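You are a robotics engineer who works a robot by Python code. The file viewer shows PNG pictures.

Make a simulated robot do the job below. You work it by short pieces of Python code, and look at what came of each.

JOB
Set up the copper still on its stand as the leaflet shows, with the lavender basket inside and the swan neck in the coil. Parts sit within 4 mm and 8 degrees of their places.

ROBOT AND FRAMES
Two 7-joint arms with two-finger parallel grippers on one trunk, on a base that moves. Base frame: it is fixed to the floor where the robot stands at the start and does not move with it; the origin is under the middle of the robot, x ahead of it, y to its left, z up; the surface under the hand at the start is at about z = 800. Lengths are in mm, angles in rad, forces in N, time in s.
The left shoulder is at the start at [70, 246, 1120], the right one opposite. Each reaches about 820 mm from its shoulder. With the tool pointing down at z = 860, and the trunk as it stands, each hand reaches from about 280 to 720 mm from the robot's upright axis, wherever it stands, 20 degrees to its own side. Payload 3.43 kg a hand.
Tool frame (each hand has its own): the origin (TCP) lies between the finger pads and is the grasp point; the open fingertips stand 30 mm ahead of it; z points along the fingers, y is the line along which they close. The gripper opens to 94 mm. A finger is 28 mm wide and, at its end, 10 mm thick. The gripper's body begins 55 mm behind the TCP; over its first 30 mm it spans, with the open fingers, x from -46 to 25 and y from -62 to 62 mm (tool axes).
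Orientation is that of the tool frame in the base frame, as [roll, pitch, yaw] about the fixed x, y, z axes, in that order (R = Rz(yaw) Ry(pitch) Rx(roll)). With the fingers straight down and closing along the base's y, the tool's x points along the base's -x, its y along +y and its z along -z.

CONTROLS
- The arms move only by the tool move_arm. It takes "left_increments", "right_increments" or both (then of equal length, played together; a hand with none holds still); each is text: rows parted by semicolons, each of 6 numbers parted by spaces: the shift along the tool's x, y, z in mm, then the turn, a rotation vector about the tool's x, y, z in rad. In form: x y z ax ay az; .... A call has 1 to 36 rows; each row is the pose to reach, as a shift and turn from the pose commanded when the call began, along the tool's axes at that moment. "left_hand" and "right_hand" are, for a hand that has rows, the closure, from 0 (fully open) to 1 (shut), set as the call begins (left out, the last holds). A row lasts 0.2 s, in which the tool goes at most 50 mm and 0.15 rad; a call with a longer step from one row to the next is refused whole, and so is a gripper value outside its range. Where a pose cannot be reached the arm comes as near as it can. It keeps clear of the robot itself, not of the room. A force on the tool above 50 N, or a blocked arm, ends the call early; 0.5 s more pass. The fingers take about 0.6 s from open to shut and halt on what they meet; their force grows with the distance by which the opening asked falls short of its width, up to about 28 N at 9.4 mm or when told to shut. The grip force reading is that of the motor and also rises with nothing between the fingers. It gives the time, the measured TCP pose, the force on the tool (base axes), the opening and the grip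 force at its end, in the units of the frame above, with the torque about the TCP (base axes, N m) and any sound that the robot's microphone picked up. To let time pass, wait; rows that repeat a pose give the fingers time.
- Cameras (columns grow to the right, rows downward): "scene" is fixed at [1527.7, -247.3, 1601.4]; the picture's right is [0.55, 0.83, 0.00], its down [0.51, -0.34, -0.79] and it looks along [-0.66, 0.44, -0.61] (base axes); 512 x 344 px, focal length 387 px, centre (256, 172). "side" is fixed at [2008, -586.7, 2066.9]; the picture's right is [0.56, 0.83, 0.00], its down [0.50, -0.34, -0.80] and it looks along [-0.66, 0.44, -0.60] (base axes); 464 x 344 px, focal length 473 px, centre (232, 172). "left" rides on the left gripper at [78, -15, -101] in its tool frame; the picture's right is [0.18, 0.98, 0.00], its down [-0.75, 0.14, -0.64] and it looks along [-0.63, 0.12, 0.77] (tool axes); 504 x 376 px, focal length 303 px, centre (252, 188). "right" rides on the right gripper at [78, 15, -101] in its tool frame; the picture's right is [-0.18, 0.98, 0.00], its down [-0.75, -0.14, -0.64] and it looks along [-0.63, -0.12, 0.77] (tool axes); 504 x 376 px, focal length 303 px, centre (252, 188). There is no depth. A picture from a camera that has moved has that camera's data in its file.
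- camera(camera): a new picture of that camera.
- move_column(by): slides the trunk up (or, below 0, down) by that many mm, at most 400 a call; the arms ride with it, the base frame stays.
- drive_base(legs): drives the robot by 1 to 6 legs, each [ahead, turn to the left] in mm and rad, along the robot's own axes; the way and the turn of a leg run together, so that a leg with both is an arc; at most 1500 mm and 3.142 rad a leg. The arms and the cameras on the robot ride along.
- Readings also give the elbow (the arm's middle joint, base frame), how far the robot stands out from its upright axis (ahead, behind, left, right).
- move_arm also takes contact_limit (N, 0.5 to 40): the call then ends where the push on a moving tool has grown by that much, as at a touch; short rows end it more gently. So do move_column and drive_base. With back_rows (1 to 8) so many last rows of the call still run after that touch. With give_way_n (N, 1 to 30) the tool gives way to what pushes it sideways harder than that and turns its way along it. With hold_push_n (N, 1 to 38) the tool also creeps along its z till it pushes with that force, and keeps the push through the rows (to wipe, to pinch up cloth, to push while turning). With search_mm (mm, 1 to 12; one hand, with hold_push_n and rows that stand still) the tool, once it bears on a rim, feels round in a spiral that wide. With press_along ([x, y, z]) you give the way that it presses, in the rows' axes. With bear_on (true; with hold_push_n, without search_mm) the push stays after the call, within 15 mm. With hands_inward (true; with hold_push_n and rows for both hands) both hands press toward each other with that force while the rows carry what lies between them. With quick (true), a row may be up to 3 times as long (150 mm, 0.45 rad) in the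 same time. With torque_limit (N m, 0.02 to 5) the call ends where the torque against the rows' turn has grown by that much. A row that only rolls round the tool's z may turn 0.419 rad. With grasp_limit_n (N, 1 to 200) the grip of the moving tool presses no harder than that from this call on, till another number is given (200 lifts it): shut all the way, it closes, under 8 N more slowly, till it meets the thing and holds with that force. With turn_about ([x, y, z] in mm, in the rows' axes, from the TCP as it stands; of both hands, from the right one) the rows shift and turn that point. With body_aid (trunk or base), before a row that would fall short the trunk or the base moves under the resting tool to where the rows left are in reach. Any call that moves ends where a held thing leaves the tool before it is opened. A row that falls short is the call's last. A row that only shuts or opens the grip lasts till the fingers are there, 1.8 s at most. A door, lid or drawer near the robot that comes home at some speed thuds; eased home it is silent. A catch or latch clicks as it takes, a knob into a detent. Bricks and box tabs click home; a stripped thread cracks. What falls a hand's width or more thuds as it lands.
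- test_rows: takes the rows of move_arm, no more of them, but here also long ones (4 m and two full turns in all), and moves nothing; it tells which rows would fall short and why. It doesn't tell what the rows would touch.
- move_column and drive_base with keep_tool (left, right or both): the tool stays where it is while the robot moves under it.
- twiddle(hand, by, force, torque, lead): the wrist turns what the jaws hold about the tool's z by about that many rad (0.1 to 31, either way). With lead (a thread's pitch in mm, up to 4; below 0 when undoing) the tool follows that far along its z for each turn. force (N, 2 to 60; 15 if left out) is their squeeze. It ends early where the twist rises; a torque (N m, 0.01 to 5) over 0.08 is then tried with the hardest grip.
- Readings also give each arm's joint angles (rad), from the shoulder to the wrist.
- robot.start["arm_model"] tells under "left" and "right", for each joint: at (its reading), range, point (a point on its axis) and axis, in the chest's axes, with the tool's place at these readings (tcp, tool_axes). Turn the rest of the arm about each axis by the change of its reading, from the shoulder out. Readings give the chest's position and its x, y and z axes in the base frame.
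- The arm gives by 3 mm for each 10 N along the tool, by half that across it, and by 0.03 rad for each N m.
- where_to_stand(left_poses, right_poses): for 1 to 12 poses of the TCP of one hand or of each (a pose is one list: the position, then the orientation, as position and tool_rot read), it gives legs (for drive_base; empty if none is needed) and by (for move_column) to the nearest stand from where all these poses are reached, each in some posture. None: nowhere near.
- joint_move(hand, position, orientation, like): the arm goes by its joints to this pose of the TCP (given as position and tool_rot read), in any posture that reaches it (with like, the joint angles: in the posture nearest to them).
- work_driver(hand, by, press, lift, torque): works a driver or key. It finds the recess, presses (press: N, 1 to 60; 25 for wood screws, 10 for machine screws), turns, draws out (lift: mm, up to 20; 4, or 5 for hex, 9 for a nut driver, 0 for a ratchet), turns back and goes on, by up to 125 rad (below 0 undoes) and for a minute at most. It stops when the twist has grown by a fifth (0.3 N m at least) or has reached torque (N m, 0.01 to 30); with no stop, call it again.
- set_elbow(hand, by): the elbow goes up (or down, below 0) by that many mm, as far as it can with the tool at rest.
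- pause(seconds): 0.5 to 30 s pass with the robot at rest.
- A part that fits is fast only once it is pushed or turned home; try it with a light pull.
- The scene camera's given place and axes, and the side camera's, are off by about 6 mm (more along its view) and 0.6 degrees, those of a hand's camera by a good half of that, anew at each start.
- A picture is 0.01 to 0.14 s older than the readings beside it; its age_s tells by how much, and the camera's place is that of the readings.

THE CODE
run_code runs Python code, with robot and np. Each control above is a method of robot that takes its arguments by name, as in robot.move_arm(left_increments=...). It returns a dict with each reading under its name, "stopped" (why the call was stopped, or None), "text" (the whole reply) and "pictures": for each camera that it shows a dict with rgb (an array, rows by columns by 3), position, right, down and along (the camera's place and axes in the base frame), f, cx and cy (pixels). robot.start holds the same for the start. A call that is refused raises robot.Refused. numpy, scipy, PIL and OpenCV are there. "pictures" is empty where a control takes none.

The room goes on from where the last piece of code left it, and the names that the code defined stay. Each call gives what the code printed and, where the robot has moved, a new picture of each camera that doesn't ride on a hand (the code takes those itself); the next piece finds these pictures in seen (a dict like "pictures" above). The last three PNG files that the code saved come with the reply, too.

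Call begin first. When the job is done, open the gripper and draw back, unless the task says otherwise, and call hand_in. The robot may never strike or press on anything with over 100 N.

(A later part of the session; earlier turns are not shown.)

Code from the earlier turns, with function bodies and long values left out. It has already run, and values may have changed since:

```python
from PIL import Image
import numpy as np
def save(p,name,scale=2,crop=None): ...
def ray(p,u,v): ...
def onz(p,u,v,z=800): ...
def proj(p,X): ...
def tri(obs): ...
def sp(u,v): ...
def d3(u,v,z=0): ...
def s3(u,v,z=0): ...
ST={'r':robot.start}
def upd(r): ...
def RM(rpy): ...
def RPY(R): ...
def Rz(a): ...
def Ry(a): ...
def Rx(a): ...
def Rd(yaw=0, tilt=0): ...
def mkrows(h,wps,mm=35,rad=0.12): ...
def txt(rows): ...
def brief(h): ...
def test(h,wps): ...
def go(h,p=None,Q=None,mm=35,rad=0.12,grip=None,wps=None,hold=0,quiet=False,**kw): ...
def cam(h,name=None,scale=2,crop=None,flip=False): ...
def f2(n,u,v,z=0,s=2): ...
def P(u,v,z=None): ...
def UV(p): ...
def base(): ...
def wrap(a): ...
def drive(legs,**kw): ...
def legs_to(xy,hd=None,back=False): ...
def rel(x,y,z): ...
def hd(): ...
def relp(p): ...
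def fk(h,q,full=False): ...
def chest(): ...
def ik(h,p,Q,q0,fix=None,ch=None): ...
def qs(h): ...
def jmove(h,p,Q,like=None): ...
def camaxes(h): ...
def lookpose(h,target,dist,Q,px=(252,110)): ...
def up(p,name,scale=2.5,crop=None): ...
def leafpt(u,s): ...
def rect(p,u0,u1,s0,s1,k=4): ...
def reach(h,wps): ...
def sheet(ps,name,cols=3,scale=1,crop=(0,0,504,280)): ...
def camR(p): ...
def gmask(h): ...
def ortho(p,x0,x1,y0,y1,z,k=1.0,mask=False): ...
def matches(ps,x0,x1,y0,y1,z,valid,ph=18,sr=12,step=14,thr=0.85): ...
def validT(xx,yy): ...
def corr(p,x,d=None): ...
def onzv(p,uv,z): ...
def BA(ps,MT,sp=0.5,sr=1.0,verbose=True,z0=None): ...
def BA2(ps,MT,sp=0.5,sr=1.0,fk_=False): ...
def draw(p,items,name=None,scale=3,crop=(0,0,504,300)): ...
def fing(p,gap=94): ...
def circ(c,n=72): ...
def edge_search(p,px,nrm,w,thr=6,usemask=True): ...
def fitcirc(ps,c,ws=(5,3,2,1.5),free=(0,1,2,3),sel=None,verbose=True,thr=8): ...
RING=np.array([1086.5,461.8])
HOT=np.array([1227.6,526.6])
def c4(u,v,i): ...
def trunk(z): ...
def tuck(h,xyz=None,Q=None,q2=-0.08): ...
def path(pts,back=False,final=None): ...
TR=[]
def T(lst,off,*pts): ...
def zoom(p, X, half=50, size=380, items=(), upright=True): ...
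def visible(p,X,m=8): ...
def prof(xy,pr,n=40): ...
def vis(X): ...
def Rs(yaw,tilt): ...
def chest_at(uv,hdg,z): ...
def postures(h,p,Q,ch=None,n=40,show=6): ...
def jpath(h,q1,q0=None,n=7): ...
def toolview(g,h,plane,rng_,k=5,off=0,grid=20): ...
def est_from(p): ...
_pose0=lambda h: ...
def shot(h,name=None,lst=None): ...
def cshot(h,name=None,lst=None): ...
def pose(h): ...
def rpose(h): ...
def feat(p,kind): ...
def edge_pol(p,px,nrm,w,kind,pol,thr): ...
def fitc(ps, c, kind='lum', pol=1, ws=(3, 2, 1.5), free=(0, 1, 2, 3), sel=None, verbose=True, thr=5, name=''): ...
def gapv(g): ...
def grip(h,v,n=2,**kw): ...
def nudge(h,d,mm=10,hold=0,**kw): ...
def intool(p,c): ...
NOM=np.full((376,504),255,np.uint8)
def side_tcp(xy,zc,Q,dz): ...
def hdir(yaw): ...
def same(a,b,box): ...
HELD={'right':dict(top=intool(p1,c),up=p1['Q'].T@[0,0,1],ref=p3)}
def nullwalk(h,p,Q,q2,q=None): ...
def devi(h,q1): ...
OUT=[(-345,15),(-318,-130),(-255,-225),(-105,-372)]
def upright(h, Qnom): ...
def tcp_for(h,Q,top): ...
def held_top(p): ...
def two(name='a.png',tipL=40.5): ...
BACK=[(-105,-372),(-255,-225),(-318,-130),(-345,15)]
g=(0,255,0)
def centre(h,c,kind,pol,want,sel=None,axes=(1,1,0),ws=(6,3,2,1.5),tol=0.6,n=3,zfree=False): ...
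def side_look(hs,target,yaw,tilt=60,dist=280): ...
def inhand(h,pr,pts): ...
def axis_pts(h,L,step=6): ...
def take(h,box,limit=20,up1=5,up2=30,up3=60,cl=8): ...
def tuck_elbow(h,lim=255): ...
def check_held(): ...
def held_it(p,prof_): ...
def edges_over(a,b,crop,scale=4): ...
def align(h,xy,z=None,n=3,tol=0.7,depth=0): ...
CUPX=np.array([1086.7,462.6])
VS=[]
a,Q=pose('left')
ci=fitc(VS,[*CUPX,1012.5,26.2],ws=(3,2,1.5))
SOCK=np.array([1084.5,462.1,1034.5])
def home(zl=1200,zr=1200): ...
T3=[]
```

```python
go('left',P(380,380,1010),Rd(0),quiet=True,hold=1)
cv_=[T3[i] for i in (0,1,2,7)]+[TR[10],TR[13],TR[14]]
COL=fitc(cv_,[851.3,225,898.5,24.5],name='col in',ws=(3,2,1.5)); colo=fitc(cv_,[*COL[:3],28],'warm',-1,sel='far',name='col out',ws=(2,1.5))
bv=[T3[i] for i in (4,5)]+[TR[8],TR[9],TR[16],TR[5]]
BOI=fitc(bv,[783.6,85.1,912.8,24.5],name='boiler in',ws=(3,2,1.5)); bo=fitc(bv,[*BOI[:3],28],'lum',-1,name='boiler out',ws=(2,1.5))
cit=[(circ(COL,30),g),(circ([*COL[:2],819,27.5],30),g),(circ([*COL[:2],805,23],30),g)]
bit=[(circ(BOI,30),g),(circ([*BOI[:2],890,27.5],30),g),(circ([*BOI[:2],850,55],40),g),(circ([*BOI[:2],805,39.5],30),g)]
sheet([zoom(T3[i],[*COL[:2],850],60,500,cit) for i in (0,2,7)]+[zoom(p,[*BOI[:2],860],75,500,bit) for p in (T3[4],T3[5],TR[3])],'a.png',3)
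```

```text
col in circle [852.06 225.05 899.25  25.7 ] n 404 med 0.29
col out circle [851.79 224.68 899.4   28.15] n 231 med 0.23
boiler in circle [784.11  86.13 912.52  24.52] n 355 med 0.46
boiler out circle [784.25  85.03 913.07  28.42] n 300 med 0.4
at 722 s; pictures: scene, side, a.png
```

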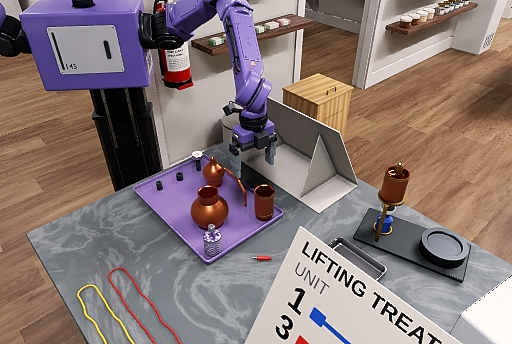

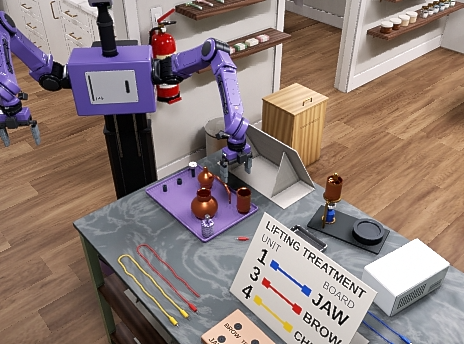

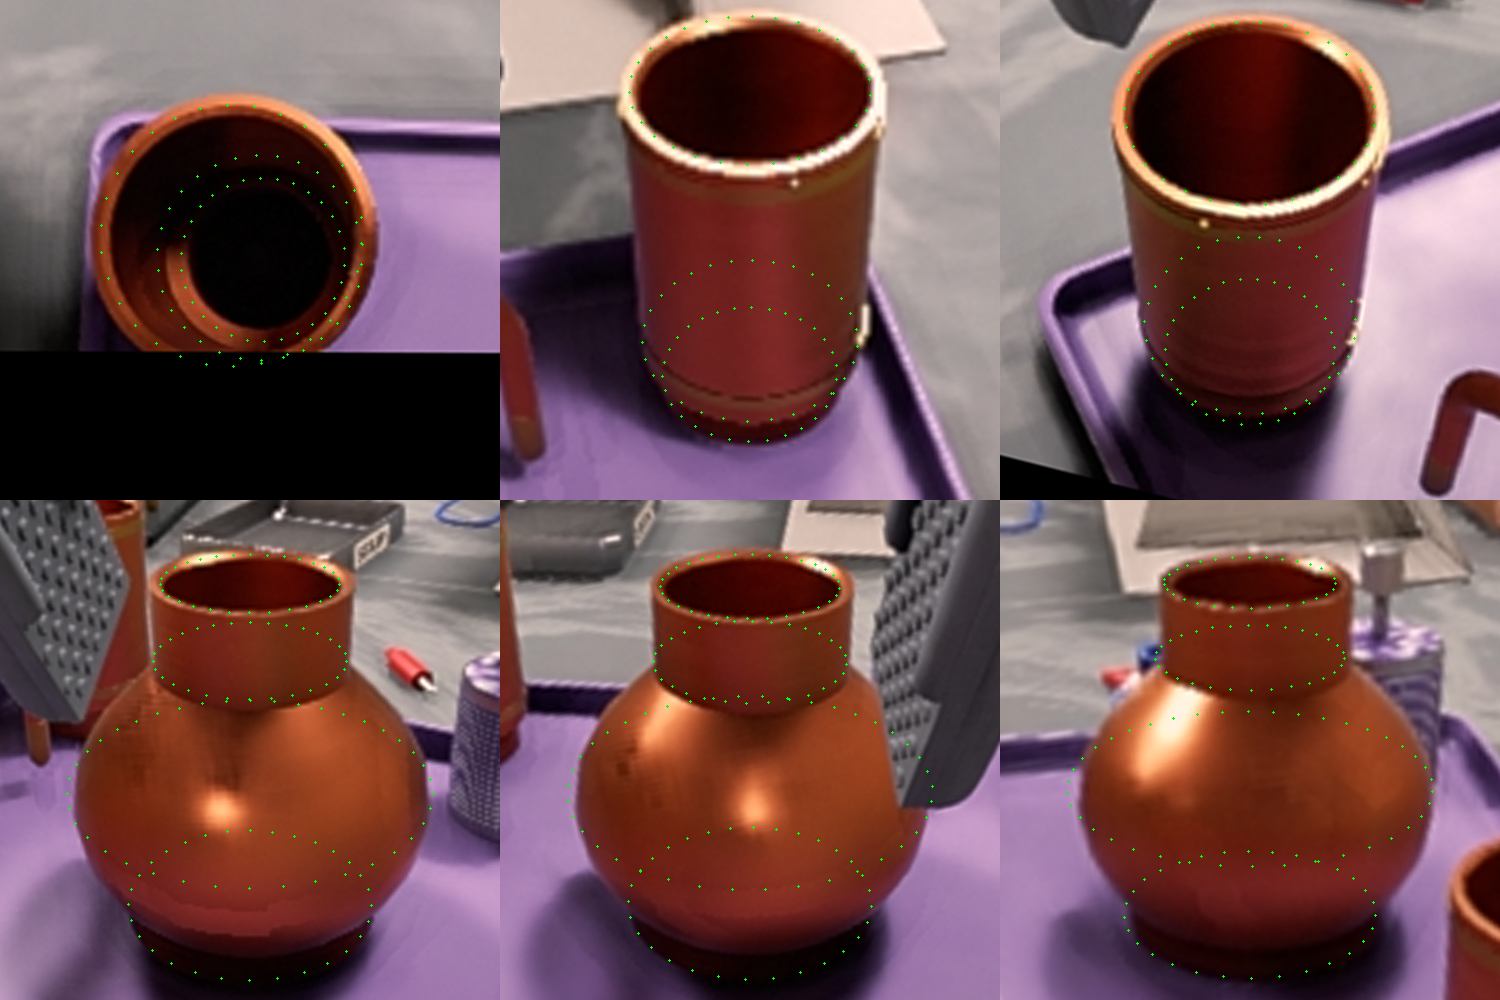

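```python
Qc=Rd(5)
go('left',wps=[(np.r_[COL[:2],1000],Qc),(np.r_[COL[:2],942],Qc)],mm=20,grip=gapv(80),hold=2)
p=cshot('left'); p['mask']=NOM; c=fitc([p],[*COL[:3],28.2],'warm',-1,free=(0,1),ws=(5,3,2,1.5),sel='far')
r=go('left',np.r_[c[:2],906.5],Qc,mm=6,contact_limit=4)
c,p=centre('left',c,'warm',-1,np.zeros(3),'far',ws=(5,3,2,1.5))
draw(p,[(circ(c,48),g),(circ([*c[:2],822,27.5],48),g),(fing(p,p['gap']),(0,255,0))],'a.png',4,(100,20,400,240));
```

```text
left t 723.2 p [851.8, 224.8, 944.4] rot [-3.141, 0.003, -3.049] F [0.5, -0.2, 0.2] T [0.02, -0.01, 0.02] gap 79.3 gf 0.1 stopped None
  >> ["left joints allow a turn about the tool's z of: [4.014, -2.967]", 'stops so far: 4']
 circle [852.84 225.03 899.25  28.2 ] n 41 med 0.15
left t 725.2 p [851.7, 225.9, 905.8] rot [-3.141, 0.003, -3.049] F [0.6, 0.0, 0.3] T [0.01, 0.02, 0.02] gap 79.3 gf 0.1 stopped None
  >> ["left joints allow a turn about the tool's z of: [4.014, -2.967]", 'stops so far: 4']
in tool [-0.02 -0.63  6.47]
in tool [-0.29 -0.4   6.17]
at 726 s; pictures: scene, side, a.png
```

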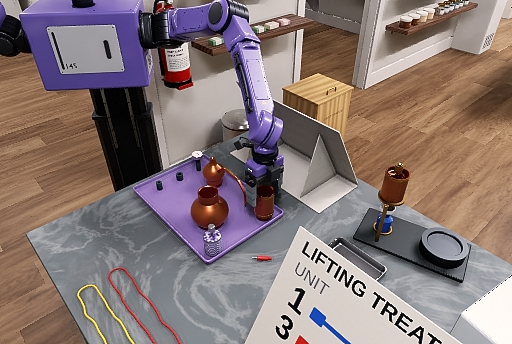

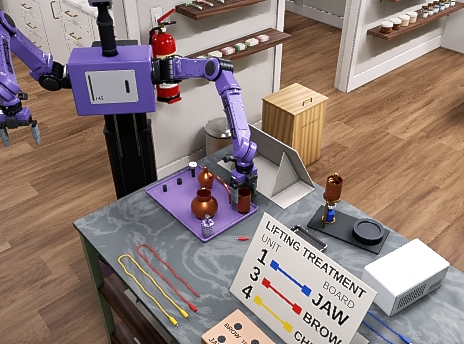

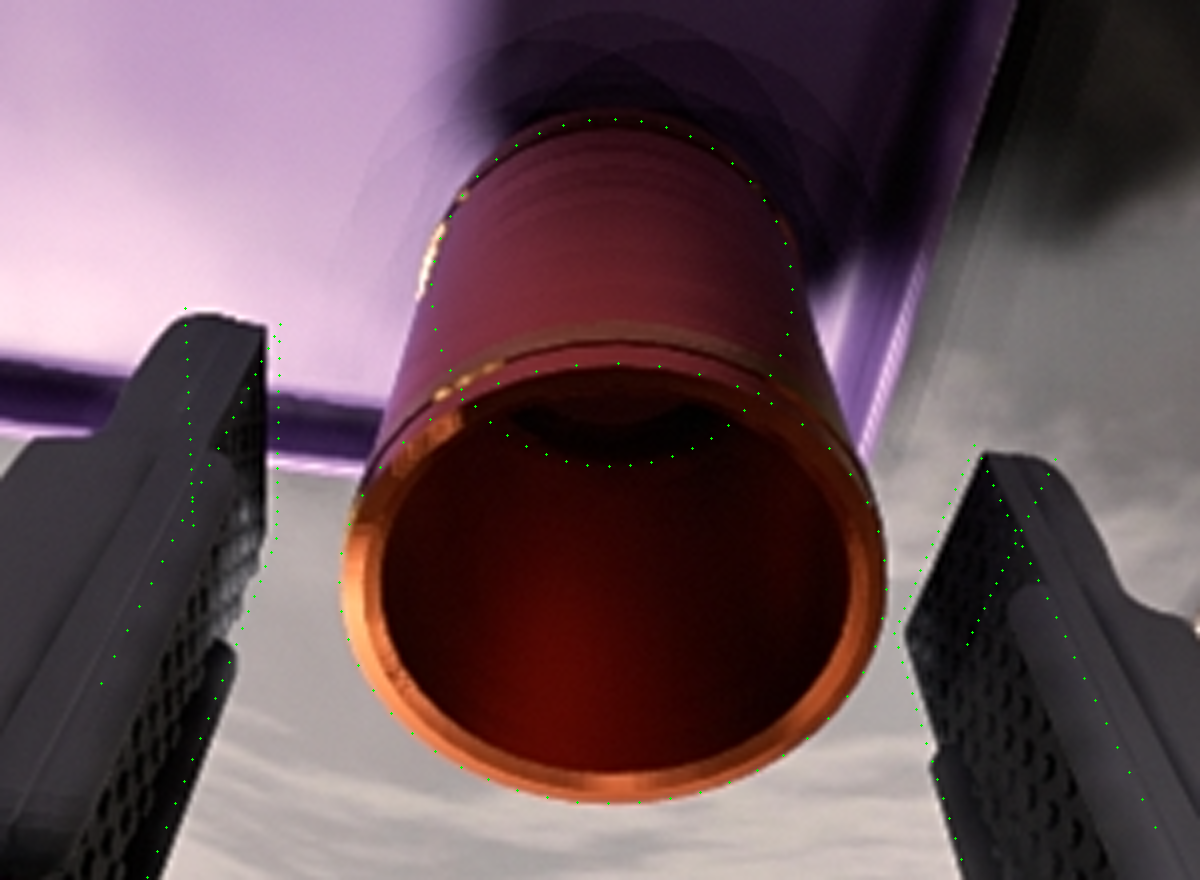

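```python
box=(215,50,295,130)
p1,p3=take('left',box,24,up3=100)
c1=fitc([p1],c,'warm',-1,free=(0,1),ws=(4,2,1.5),sel='far'); print(intool(p1,c1))
HELD['left']=dict(top=intool(p1,c1),up=p1['Q'].T@[0,0,1],ref=p3,box=box)
Image.fromarray(np.hstack([draw(p3,held_it(p3,[(0,28.2),(79,28.2)]),None,3,(130,20,380,240)),edges_over(p1,p3,(130,20,380,240),3)])).save('a.png')
```

```text
left t 728.5 p [851.2, 224.4, 905.0] rot [-3.141, 0.003, -3.049] F [-1.4, -0.1, 0.6] T [-0.04, 0.0, 0.0] gap 55.4 gf 22.5 stopped None
  >> ["left joints allow a turn about the tool's z of: [4.014, -2.967]", 'stops so far: 4']
left t 729.8 p [852.1, 224.8, 909.7] rot [-3.141, 0.003, -3.049] F [0.8, 0.7, -1.2] T [-0.02, 0.0, 0.0] gap 55.4 gf 22.1 stopped None
  >> ["left joints allow a turn about the tool's z of: [4.014, -2.967]", 'stops so far: 4']
(np.int64(0), np.int64(0), 1.0)
left t 732.2 p [852.0, 224.0, 939.5] rot [-3.141, 0.003, -3.049] F [-0.2, -0.1, -1.9] T [0.0, 0.01, -0.01] gap 55.4 gf 22.0 stopped None
  >> ["left joints allow a turn about the tool's z of: [4.014, -2.793]", 'stops so far: 4']
left t 734.9 p [852.5, 223.9, 1039.3] rot [-3.141, 0.003, -3.049] F [-0.3, 0.3, -1.5] T [0.01, -0.02, -0.01] gap 55.4 gf 22.1 stopped None
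  >> ["left joints allow a turn about the tool's z of: [4.189, -2.793]", 'stops so far: 4']
(np.int64(-13), np.int64(4), 0.6)
 circle [850.58 224.96 899.25  28.2 ] n 29 med 0.23
[ 1.1  -0.32  4.86]
at 735 s; pictures: scene, side, a.png
```

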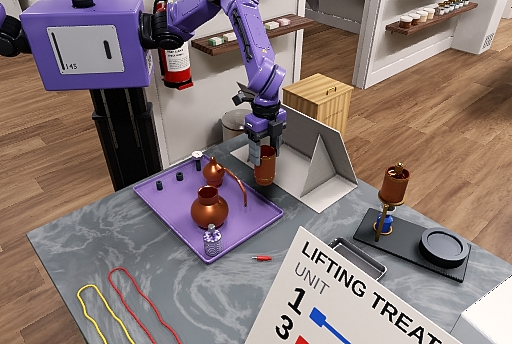

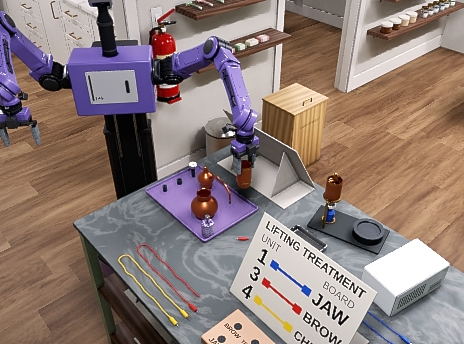

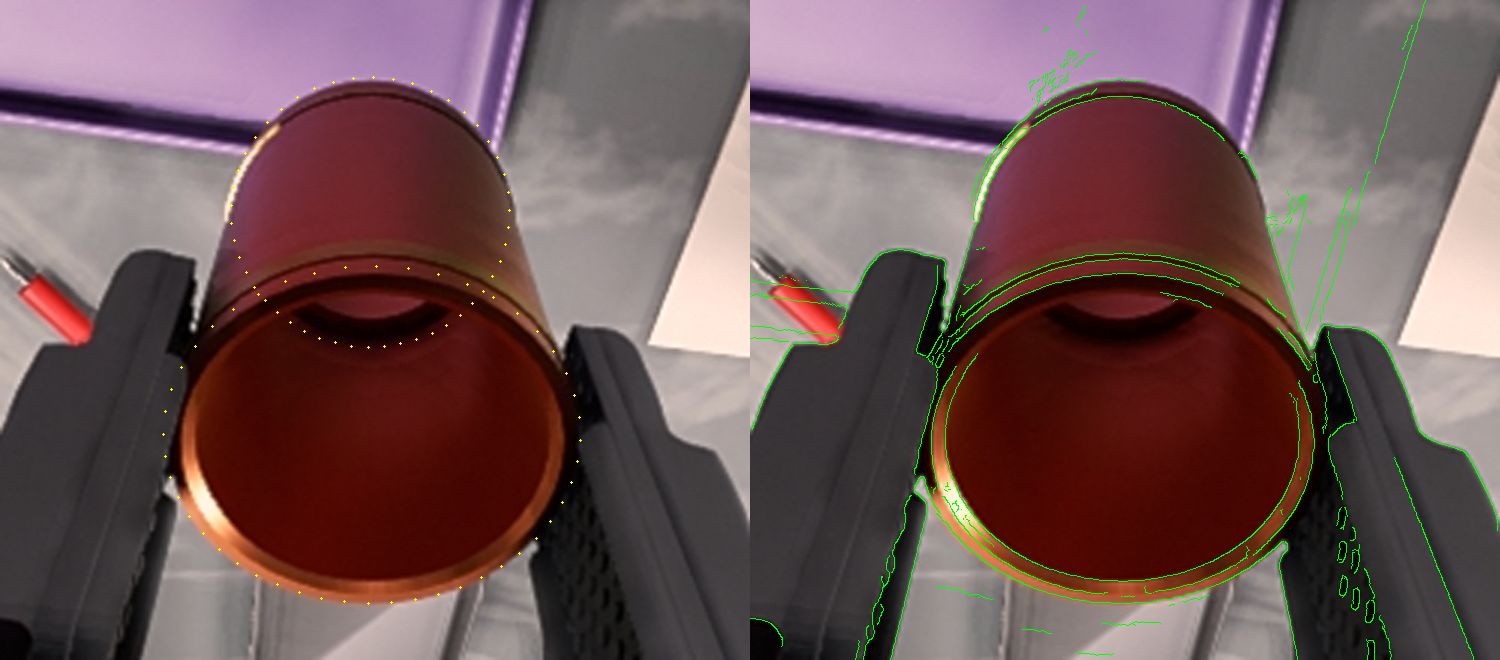

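```python
HELD['left']['top']=np.array([0.4,-0.3,5.6]); HELD['left']['box']=(190,160,320,225)
go('left',wps=[(pose('left')[0]+[0,0,80],None),(rel(520,120,1150),Rd(hd()))],mm=20,quiet=True)
ok=side_look('right',rel(520,120,1085),hd()+70)
SV=[]
for yw in (-40,5,50):
    go('left',rel(520,120,1150),Rd(hd()+yw),quiet=True,hold=2)
    pr=cshot('right'); pr['mask']=NOM; pr['other']=pose('left'); SV.append(pr)
def sil(h,pr,prof_):
    a,Q=pr['other']; up=Q@HELD[h]['up']; tp=a+Q@HELD[h]['top']; e=np.cross(up,tp-pr['position']); e/=np.linalg.norm(e)
    return np.array([tp-up*d+s*r*e for d,r in prof_ for s in (-1,1)])
cprof=[(d,28) for d in range(0,80,6)]+[(d,23) for d in (80,84,88,91,94.3)]
sheet([zoom(pr,rel(520,120,1095),65,500,[(sil('left',pr,cprof),g)]) for pr in SV],'a.png',3)
```

```text
[ 463.38  -19.28 1133.96] True
elbow [ 237.65 -446.75 1322.9 ]
at 750 s; pictures: scene, side, a.png
```

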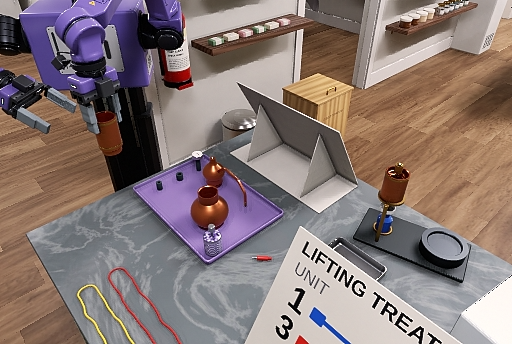

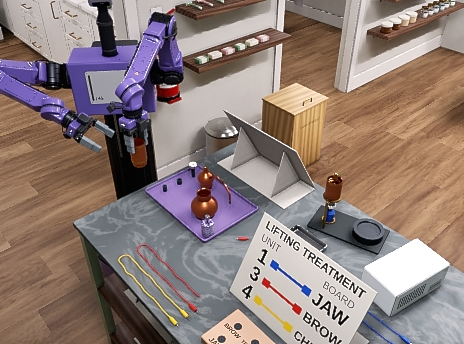

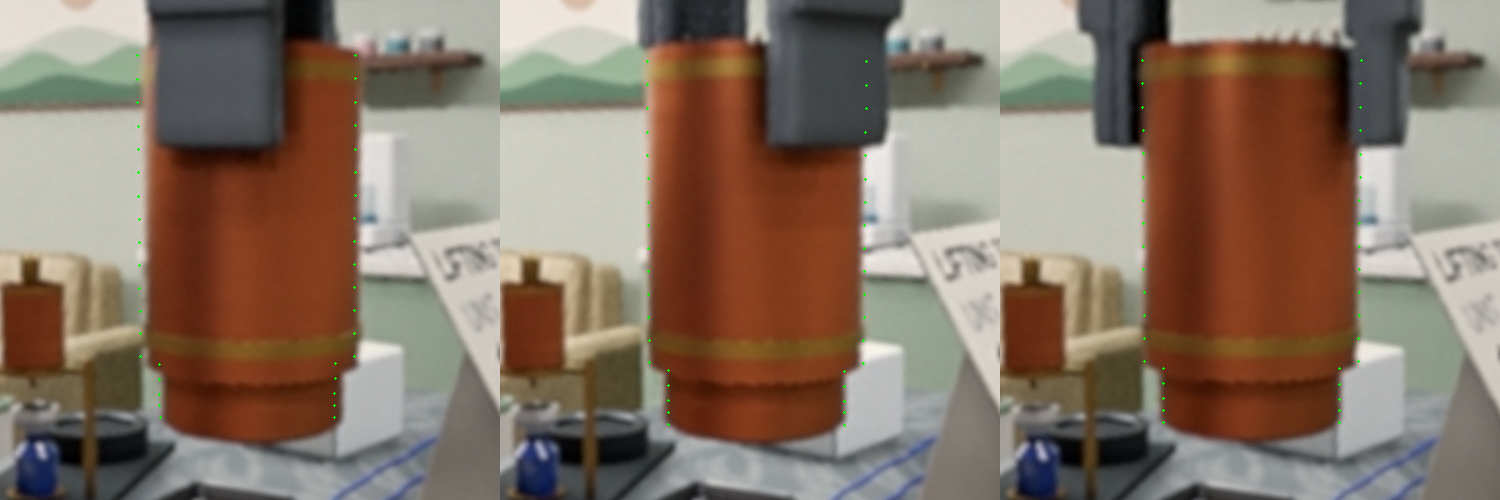

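```python
go('left',rel(510,190,1180),Rd(hd()),mm=20,quiet=True)
go('right',rel(490,-150,1130),Rd(hd()),quiet=True); upd(robot.set_elbow(hand='right',by=80))
trunk(1250)
drive([[0,np.radians(27-hd())]])
print(UV(pose('left')[0]),pose('left')[0][2])
Qc=Rd(8)
wp=[(np.r_[BOI[:2],1060],Qc),(np.r_[BOI[:2],955],Qc)]
print(reach('right',wp+[(np.r_[BOI[:2],919],Qc)]))
```

```text
chest [140.8, 30.0, 1251.3]
base [142.7  29.3] uv [-332.    448.86] hd 26.1 out [570.0, 272.0, 397.0, 315.0] stopped None ['stops so far: 4']
[ 88.44 103.88] 1231.3915648814207
(True, 'every row is in reach')
at 760 s; pictures: scene, side
```

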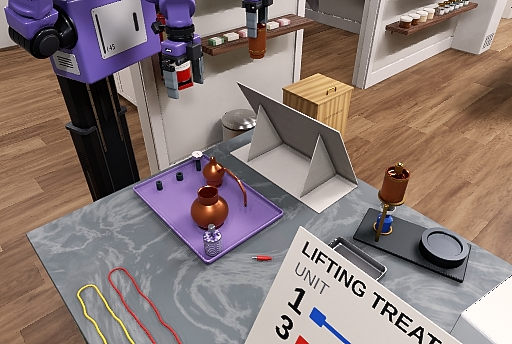

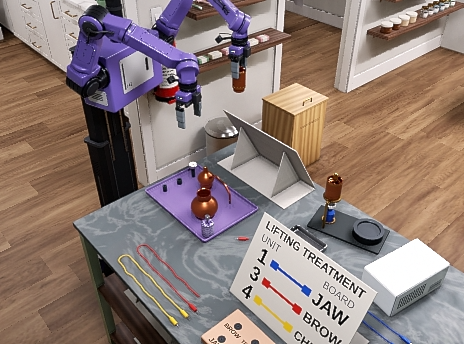

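```python
go('right',wps=wp,mm=20,grip=gapv(80),hold=2); print(qs('right'),ST['r']['right_elbow'])
p=cshot('right'); p['mask']=NOM; c=fitc([p],[784.2,85.5,912.8,24.4],'lum',1,free=(0,1),ws=(5,3,2,1.5)); pA=p
r=go('right',np.r_[c[:2],921.5],Qc,mm=6,contact_limit=4)
c,p=centre('right',c,'lum',1,np.zeros(3),'far',ws=(4,3,2,1.5))
Image.fromarray(np.hstack([draw(x,[(circ(c,48),g),(circ([*c[:3],28.2],48),g),(circ([*c[:2],850,53.5],48),g)],None,2.5,(100,0,400,240)) for x in (pA,p)])).save('a.png')
```

```text
right t 763.8 p [784.8, 85.8, 953.0] rot [-3.139, -0.001, -3.002] F [-0.2, 0.0, 0.1] T [-0.01, -0.03, 0.02] gap 80.0 gf 0.1 stopped None
  >> ["right joints allow a turn about the tool's z of: [2.618, -4.363]", 'stops so far: 4']
[ 2.04  0.07  0.11  1.25  0.06 -0.94  0.69] [563.6, -51.5, 1356.6]
 circle [784.45  87.3  912.8   24.4 ] n 44 med 0.35
right t 765.6 p [783.9, 88.8, 921.4] rot [-3.139, -0.001, -3.002] F [0.4, -0.4, 0.4] T [-0.01, 0.0, -0.02] gap 80.0 gf 0.1 stopped None
  >> ["right joints allow a turn about the tool's z of: [2.793, -4.189]", 'stops so far: 4']
in tool [-1.05 -1.88 10.04]
in tool [-1.93  0.11  9.94]
in tool [-0.1  -0.22 10.08]
at 767 s; pictures: scene, side, a.png
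```

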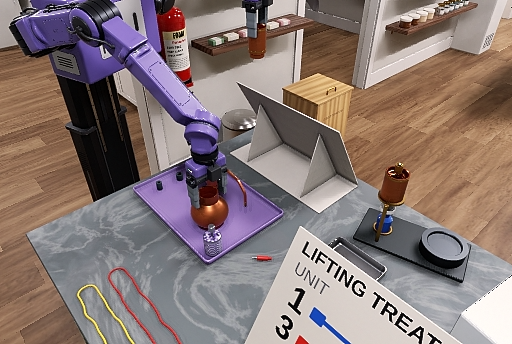

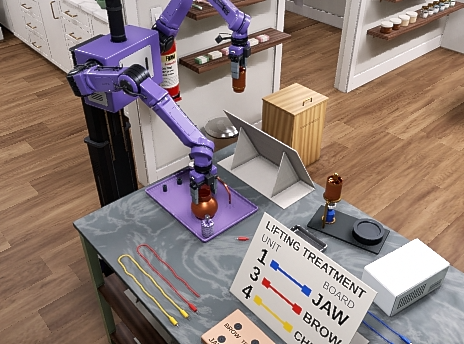

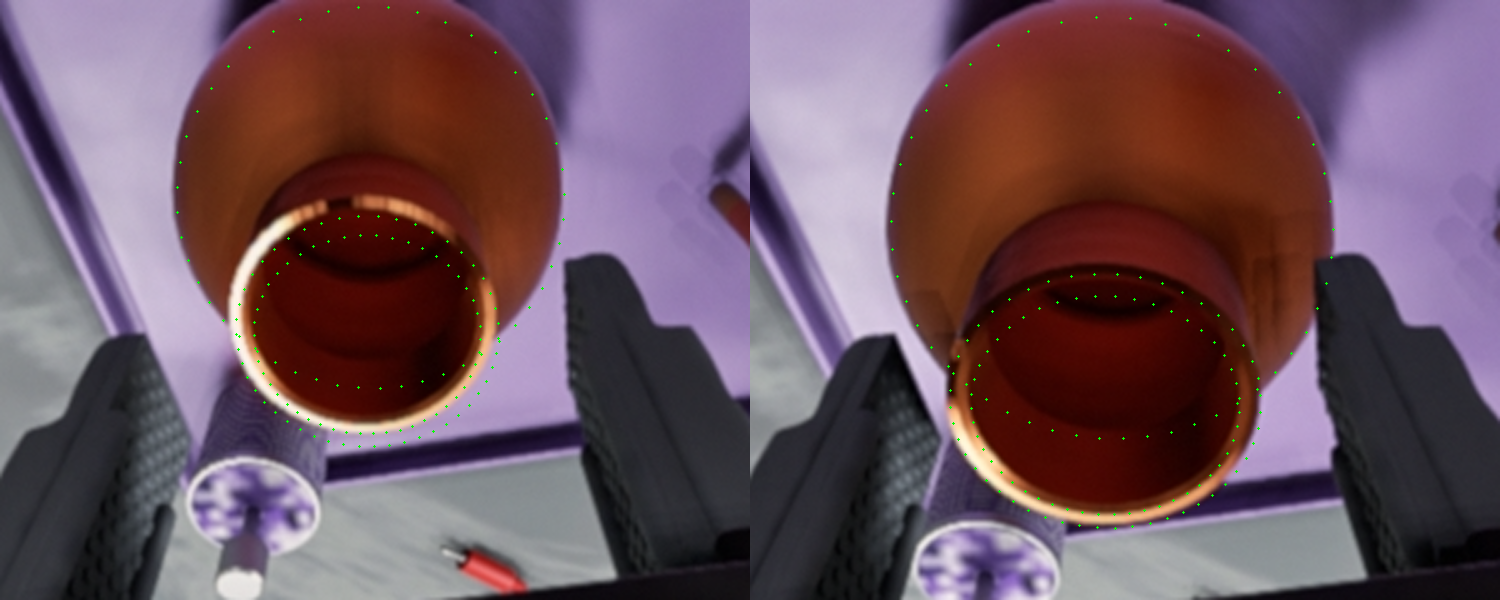

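```python
print(c,p['tcp'])
c,p=centre('right',np.array([784.3,85.8,912.8,28.2]),'warm',-1,np.zeros(3),'far',ws=(4,3,2,1.5)); print(c,p['tcp'])
draw(p,[(circ(c,48),g),(circ([*c[:2],888.5,28],48),g),(circ([*c[:2],850,53.5],48),g)],'a.png',4,(100,0,400,240));
```

```text
[787.93  86.75 912.8   24.4 ] [787.8   86.98 922.88]
in tool [ 0.87 -0.89 10.08]
in tool [1.78 0.14 9.06]
in tool [-0.87  0.25  9.21]
[785.48  86.36 912.8   28.2 ] [784.66  86.01 922.01]
at 769 s; pictures: scene, side, a.png
```

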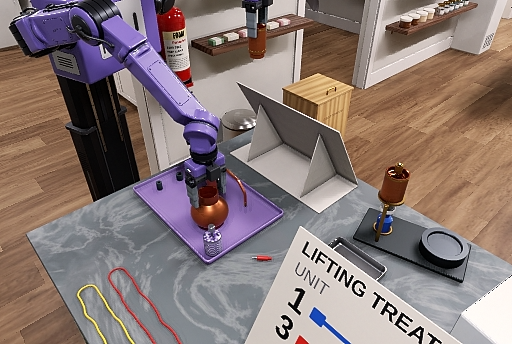

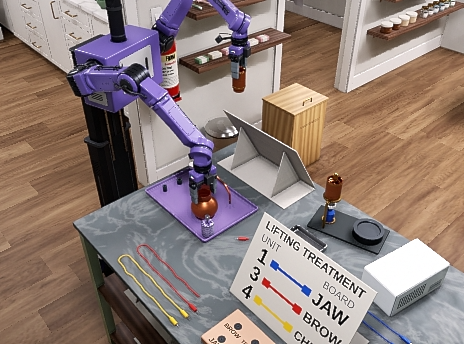

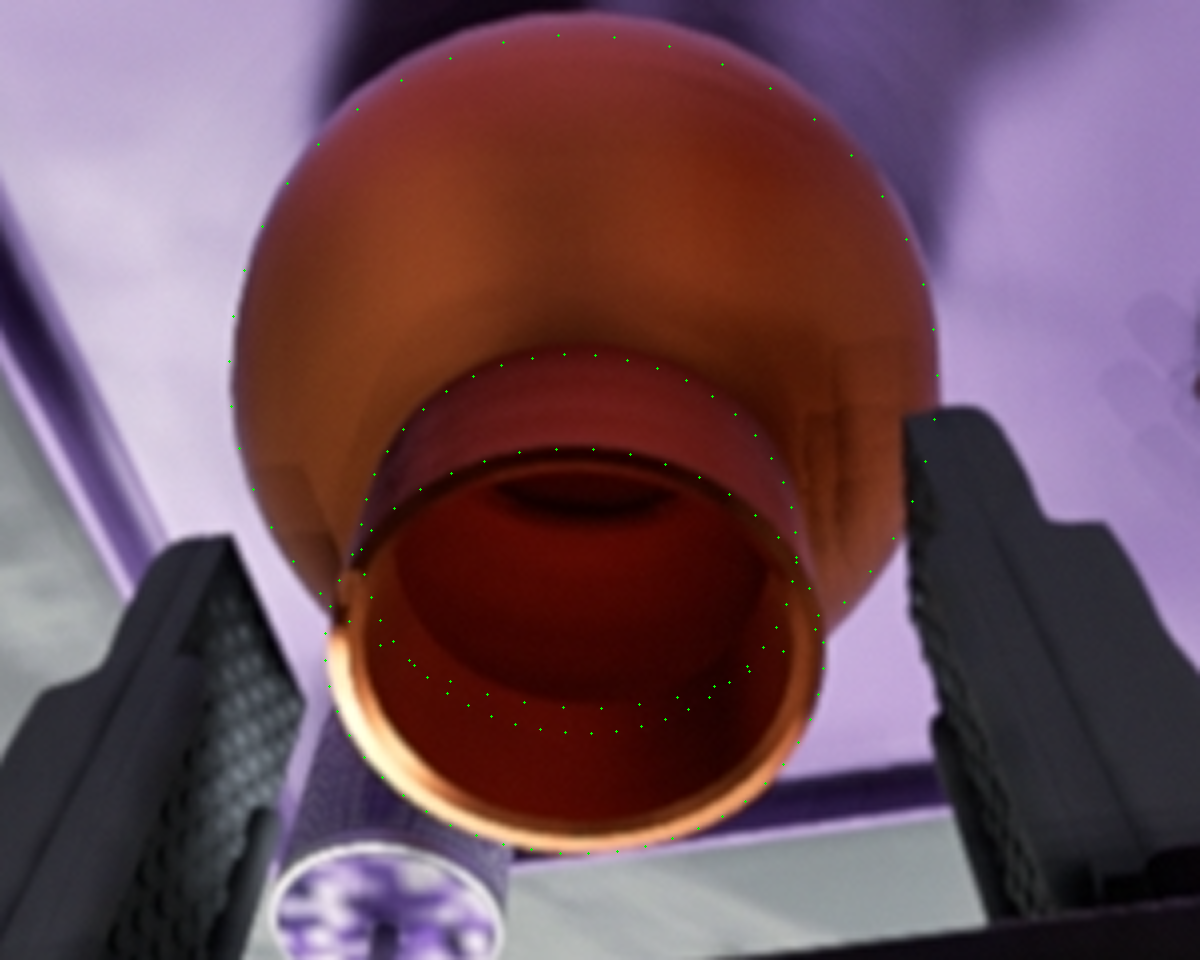

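```python
pre_top=intool(p,c)
box=(200,100,290,135)
p1,p3=take('right',box,200,up3=80,cl=12)
c1=fitc([p1],c,'warm',-1,free=(0,1),ws=(4,2,1.5),sel='far'); print(intool(p1,c1),pre_top)
HELD['right']=dict(top=(intool(p1,c1)+pre_top*[1,0,1])/2,up=p1['Q'].T@[0,0,1],ref=p3,box=box)
Image.fromarray(np.hstack([draw(p3,held_it(p3,[(0,28.2),(24.3,28)]),None,3,(130,0,380,230)),edges_over(p1,p3,(130,0,380,230),3)])).save('a.png')
```

```text
right t 770.5 p [784.3, 85.8, 922.4] rot [-3.139, 0.001, -3.002] F [-0.6, -0.2, 0.6] T [-0.2, 0.12, -0.02] gap 55.5 gf 28.4 stopped None
  >> ["right joints allow a turn about the tool's z of: [2.793, -4.189]", 'stops so far: 4']
right t 771.8 p [784.5, 83.2, 925.9] rot [3.137, 0.005, -3.001] F [-0.3, -0.4, -4.6] T [-0.01, -0.02, 0.01] gap 55.5 gf 28.0 stopped None
  >> ["right joints allow a turn about the tool's z of: [2.793, -4.189]", 'stops so far: 4']
(np.int64(0), np.int64(0), 1.0)
right t 774.3 p [784.1, 84.5, 956.4] rot [3.137, 0.005, -3.001] F [0.4, 1.0, -4.6] T [-0.01, 0.03, 0.02] gap 55.5 gf 27.6 stopped None
  >> ["right joints allow a turn about the tool's z of: [2.618, -4.363]", 'stops so far: 4']
right t 776.4 p [786.3, 85.9, 1037.9] rot [3.137, 0.005, -3.001] F [0.1, 0.1, -3.3] T [0.0, 0.0, -0.03] gap 55.5 gf 28.2 stopped None
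  >> ["right joints allow a turn about the tool's z of: [2.618, -4.363]", 'stops so far: 4']
(np.int64(-1), np.int64(0), 0.94)
 circle [785.71  86.11 912.8   28.2 ] n 35 med 0.27
[-0.94 -0.23  9.67] [-0.87  0.25  9.21]
at 776 s; pictures: scene, side, a.png
```

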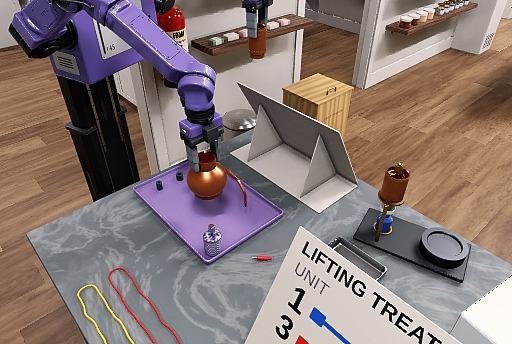

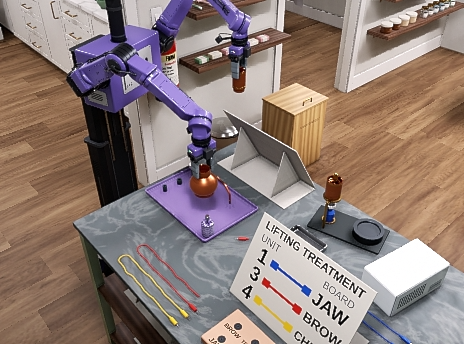

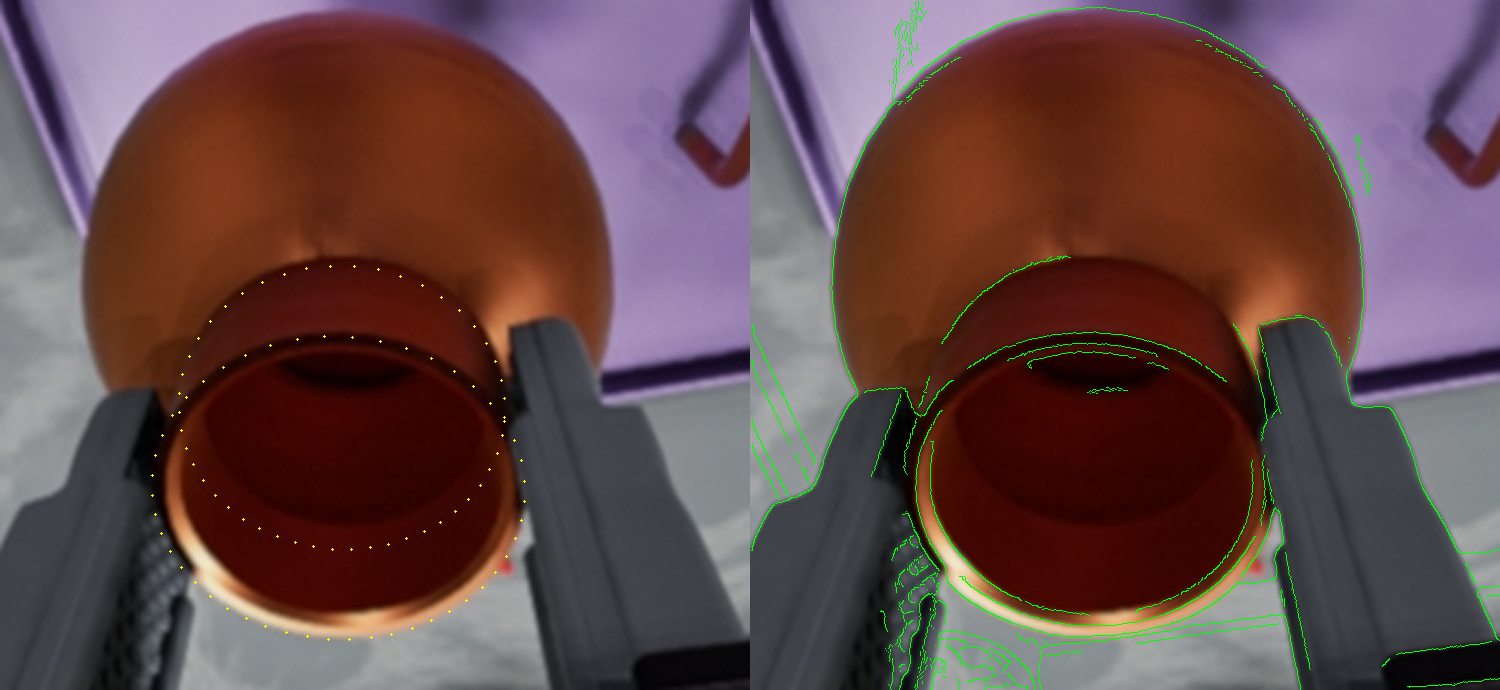

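```python
ok=home(1220,1230); check_held(); print(ok,pose('left')[0][2],pose('right')[0][2])
if ok: path(OUT+[(790,-390)],final=-82); check_held()
```

```text
chest [142.8, 30.0, 1252.0]
left [ 2.65  0.26  0.47  1.57 -0.02 -1.49  0.91] [ 2.76 -0.08  0.15  1.57  0.42 -1.4   0.55] (np.float64(8.261754153831438), np.float64(1.947255231570612))
left t 783.1 p [533.7, 410.8, 1220.1] rot [3.139, -0.002, -2.687] F [-0.9, 0.1, -2.2] T [-0.01, 0.01, 0.02] gap 55.4 gf 21.6 stopped None
  >> ['stops so far: 4']
[2.758, -0.068, 0.161, 1.562, 0.401, -1.41, 0.571] [ 201.64  223.99 1509.5 ] [581.0, 272.0, 309.0, 331.0]
left elbow [ 201.64  223.99 1509.5 ] [581.0, 272.0, 309.0, 331.0]
right elbow [ 209.49 -269.6  1506.5 ] [581.0, 272.0, 309.0, 331.0]
left gap 55.4 (np.int64(-1), np.int64(-1), 0.81)
right gap 55.5 (np.int64(0), np.int64(0), 0.96)
True 1220.211604141026 1231.3665385256709
base [138.   31.5] uv [-336.35  446.03] hd 99.8 out [582.0, 272.0, 309.0, 332.0] stopped None ['stops so far: 4']
base [ 73. 456.] uv [-341.64   16.61] hd 98.9 out [583.0, 272.0, 309.0, 331.0] stopped None ['stops so far: 4']
base [ 75.2 606.4] uv [-318.53 -132.02] hd 88.3 out [578.0, 272.0, 309.0, 332.0] stopped None ['stops so far: 4']
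base [126.1 711.4] uv [-253.51 -228.91] hd 63.7 out [579.0, 272.0, 309.0, 331.0] stopped None ['stops so far: 4']
base [256.3 868.2] uv [-102.75 -366.06] hd 52.0 out [580.0, 272.0, 309.0, 330.0] stopped None ['stops so far: 4']
base [255.7 872.4] uv [-102.76 -370.31] hd 10.0 out [582.0, 272.0, 309.0, 330.0] stopped None ['stops so far: 4']
base [1141.9 1011.1] uv [ 794.12 -384.32] hd -80.8 out [583.0, 272.0, 309.0, 331.0] stopped None ['stops so far: 4']
left gap 55.4 (np.int64(-4), np.int64(-2), 0.73)
right gap 55.5 (np.int64(0), np.int64(0), 0.94)
at 811 s; pictures: scene, side
```

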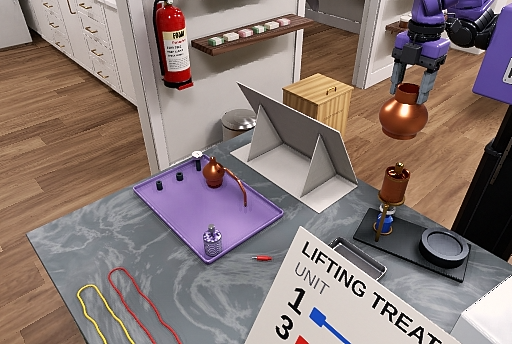

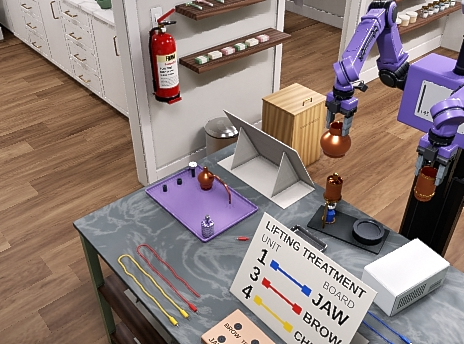

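```python
go('left',rel(470,290,1200),Rd(hd()),mm=20,quiet=True)
Qp=upright('right',Rd(-75)); t0=tcp_for('right',Qp,np.r_[HOT,847+107.8+12])
wp=[(np.r_[t0[:2],1220],Qp),(t0+[0,0,110]+hdir(-75)*70,Qp)]; ok,t=reach('right',wp+[(t0,Qp),(t0-[0,0,25],Qp)]); print(t)
go('right',wps=wp,mm=20,hold=2); pa=cshot('right'); pa['mask']=NOM
go('right',t0+[0,0,30]+hdir(-75)*45,Qp,mm=12,hold=2); pb=cshot('right'); pb['mask']=NOM
go('right',t0,Qp,mm=10,hold=2); p=cshot('right'); p['mask']=NOM; print(held_top(p),qs('right'),ST['r']['right_elbow'])
it=[(circ([*HOT,847,56.2],60),g),(circ([*HOT,846.7,42.9],60),g)]
Image.fromarray(np.vstack([draw(x,it,None,3,(50,0,450,130)) for x in (pa,pb,p)])).save('a.png')
```

```text
every row is in reach
right t 817.0 p [1245.5, 458.8, 1085.4] rot [3.137, -0.001, 1.83] F [-0.4, 0.2, -3.8] T [0.0, 0.01, 0.01] gap 55.5 gf 27.9 stopped None
  >> ["right joints allow a turn about the tool's z of: [0.524, -4.538]", 'stops so far: 4']
right t 818.9 p [1239.2, 483.1, 1005.6] rot [-3.141, 0.005, 1.83] F [-0.2, 0.2, -5.0] T [0.01, 0.02, 0.02] gap 55.5 gf 27.7 stopped None
  >> ["right joints allow a turn about the tool's z of: [0.524, -4.538]", 'stops so far: 4']
right t 820.8 p [1228.3, 528.4, 975.6] rot [-3.135, 0.001, 1.834] F [-0.7, 0.8, -4.5] T [-0.01, 0.02, 0.04] gap 55.5 gf 28.1 stopped None
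  >> ["right joints allow a turn about the tool's z of: [0.524, -4.712]", 'stops so far: 4']
[1227.96  527.02  966.72] [ 2.2  -0.24  0.51  1.51 -0.2  -0.87  0.94] [1031.4, 678.0, 1392.7]
at 821 s; pictures: scene, side, a.png
```

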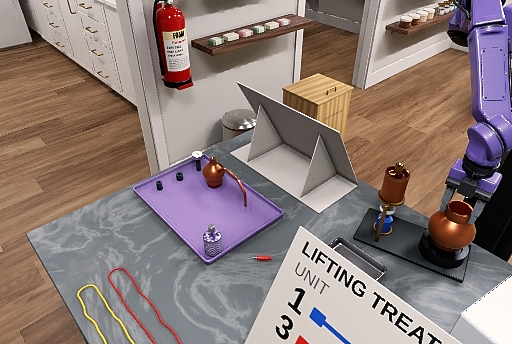

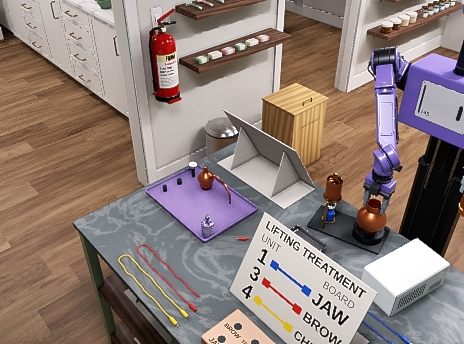

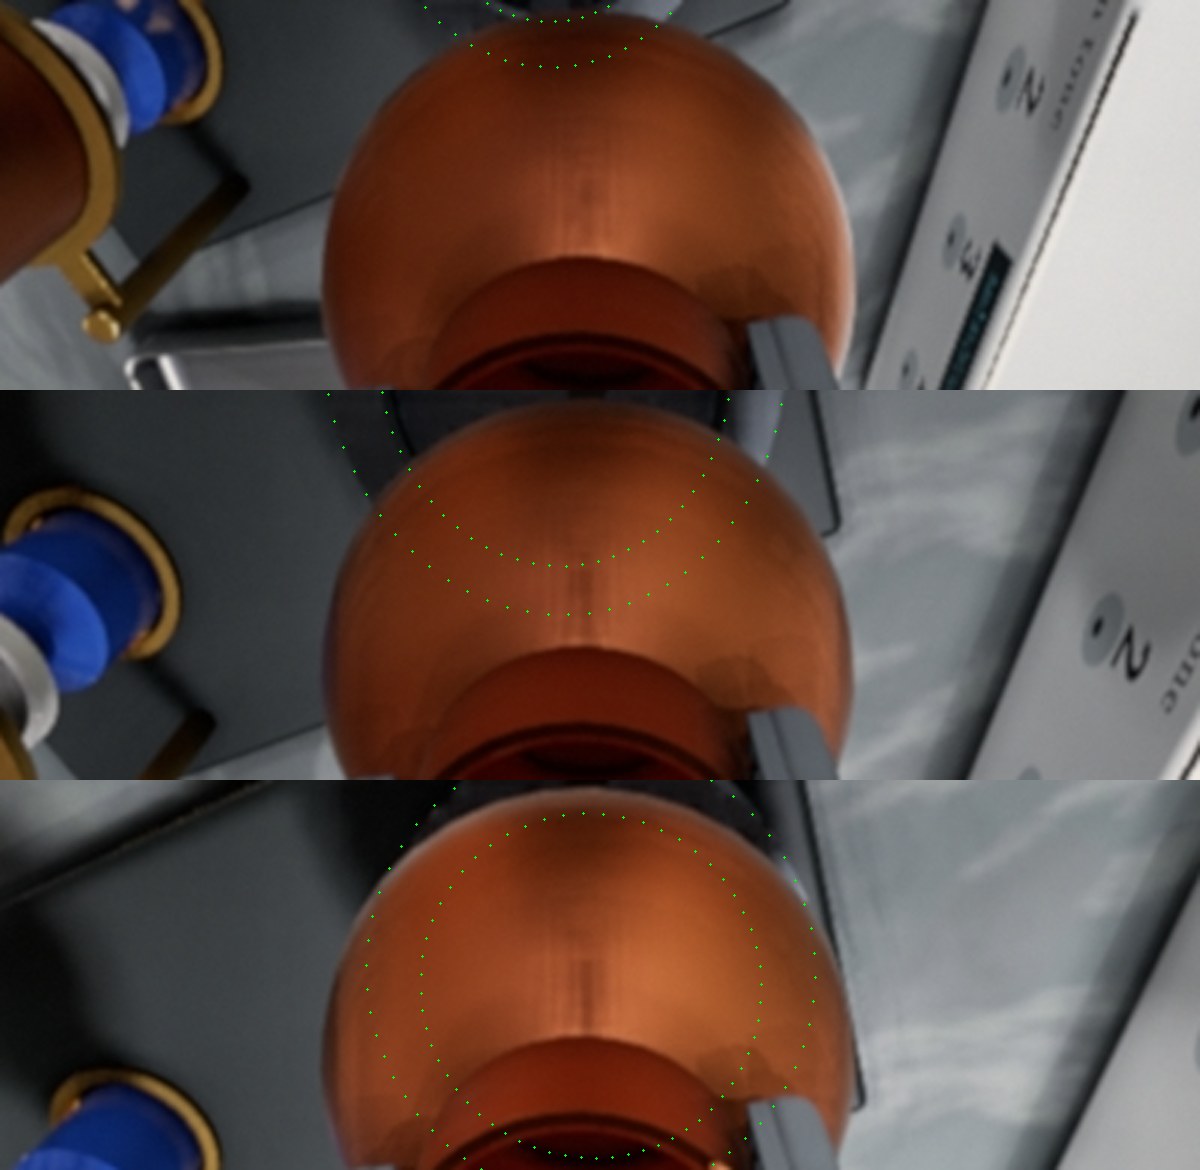

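```python
p=align('right',HOT,959.5,depth=107)
r=nudge('right',[0,0,-17],mm=1.0,contact_limit=5); p=cshot('right'); print(held_top(p))
upd(robot.pause(seconds=0.6)); brief('right')
```

```text
off [ 0.2  -0.38 -7.22]
off [ 0.21  0.02 -0.84]
right t 825.7 p [1227.9, 526.8, 957.2] rot [-3.139, 0.0, 1.837] F [-0.8, 0.2, -1.6] T [0.01, -0.05, -0.03] gap 55.5 gf 28.4 stopped stopped in row 15 (right hand): the force on the tool changed by as much as was asked; the commanded pose now lies on the row's line, as far along as the tool got
  >> ["right joints allow a turn about the tool's z of: [0.524, -4.538]", 'stops so far: 4', "stopped in row 15 (right hand): the force on the tool changed by as much as was asked; the commanded pose now lies on the row's line, as far along as the tool got"]
[1228.03  525.79  949.16]
right t 826.3 p [1227.5, 527.0, 957.2] rot [-3.139, 0.002, 1.837] F [0.0, 0.0, -1.3] T [-0.01, -0.02, -0.01] gap 55.5 gf 27.9 stopped None
  >> ['stops so far: 4']
at 826 s; pictures: scene, side
```

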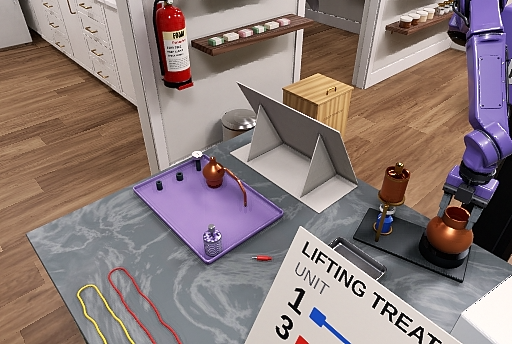

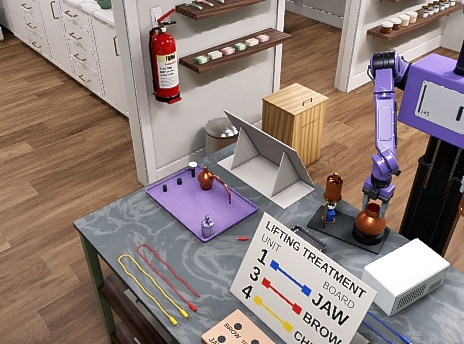

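```python
nudge('right',[0,0,-0.8],hold=2)
grip('right',gapv(84),n=5); HELD['right']=None
nudge('right',[0,0,50],mm=10,hold=1,quiet=True)
VS=[]; a,Q=pose('right')
for d,yw,tl in ((hdir(-75)*30+[0,0,60],-75,-10),(hdir(-75)*-40+[0,0,30],-75,12),(hdir(-110)*-50+[0,0,50],-110,12),([0,0,70],-45,0)):
    ok,t=reach('right',[(a+d,Rd(yw,tl))])
    if ok: go('right',a+d,Rd(yw,tl),mm=20,hold=2,quiet=True,grip=0); cshot('right',None,VS)
    else: print(t)
b_o=fitc(VS,[*HOT,948,28.2],'lum',-1,name='out',ws=(3,2,1.5)); b_i=fitc(VS,[*HOT,948,25],'lum',1,name='in',ws=(3,2,1.5)); h_=fitc(VS,[*HOT,847,56.2],'lum',-1,free=(0,1),name='plate',ws=(3,2,1.5))
sheet([zoom(p,[*HOT,910],75,500,[(circ(b_o,36),g),(circ([*HOT,847,56.2],36),g)]) for p in VS],'a.png',3)
```

```text
right t 826.9 p [1227.4, 527.1, 957.2] rot [-3.139, 0.002, 1.837] F [0.7, -0.4, 0.5] T [0.02, 0.0, 0.0] gap 55.5 gf 28.1 stopped None
  >> ["right joints allow a turn about the tool's z of: [0.524, -4.538]", 'stops so far: 4']
right t 829.1 p [1229.3, 528.0, 957.2] rot [-3.137, 0.0, 1.837] F [0.4, 1.2, -0.3] T [-0.02, 0.0, -0.03] gap 83.4 gf 0.1 stopped None
  >> ["right joints allow a turn about the tool's z of: [0.524, -4.538]", 'stops so far: 4']
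out circle [1227.74  528.13  950.53   28.14] n 277 med 0.4
in circle [1227.85  528.47  950.88   25.08] n 269 med 0.33
plate circle [1227.07  528.5   847.     56.2 ] n 54 med 0.64
at 839 s; pictures: scene, side, a.png
```

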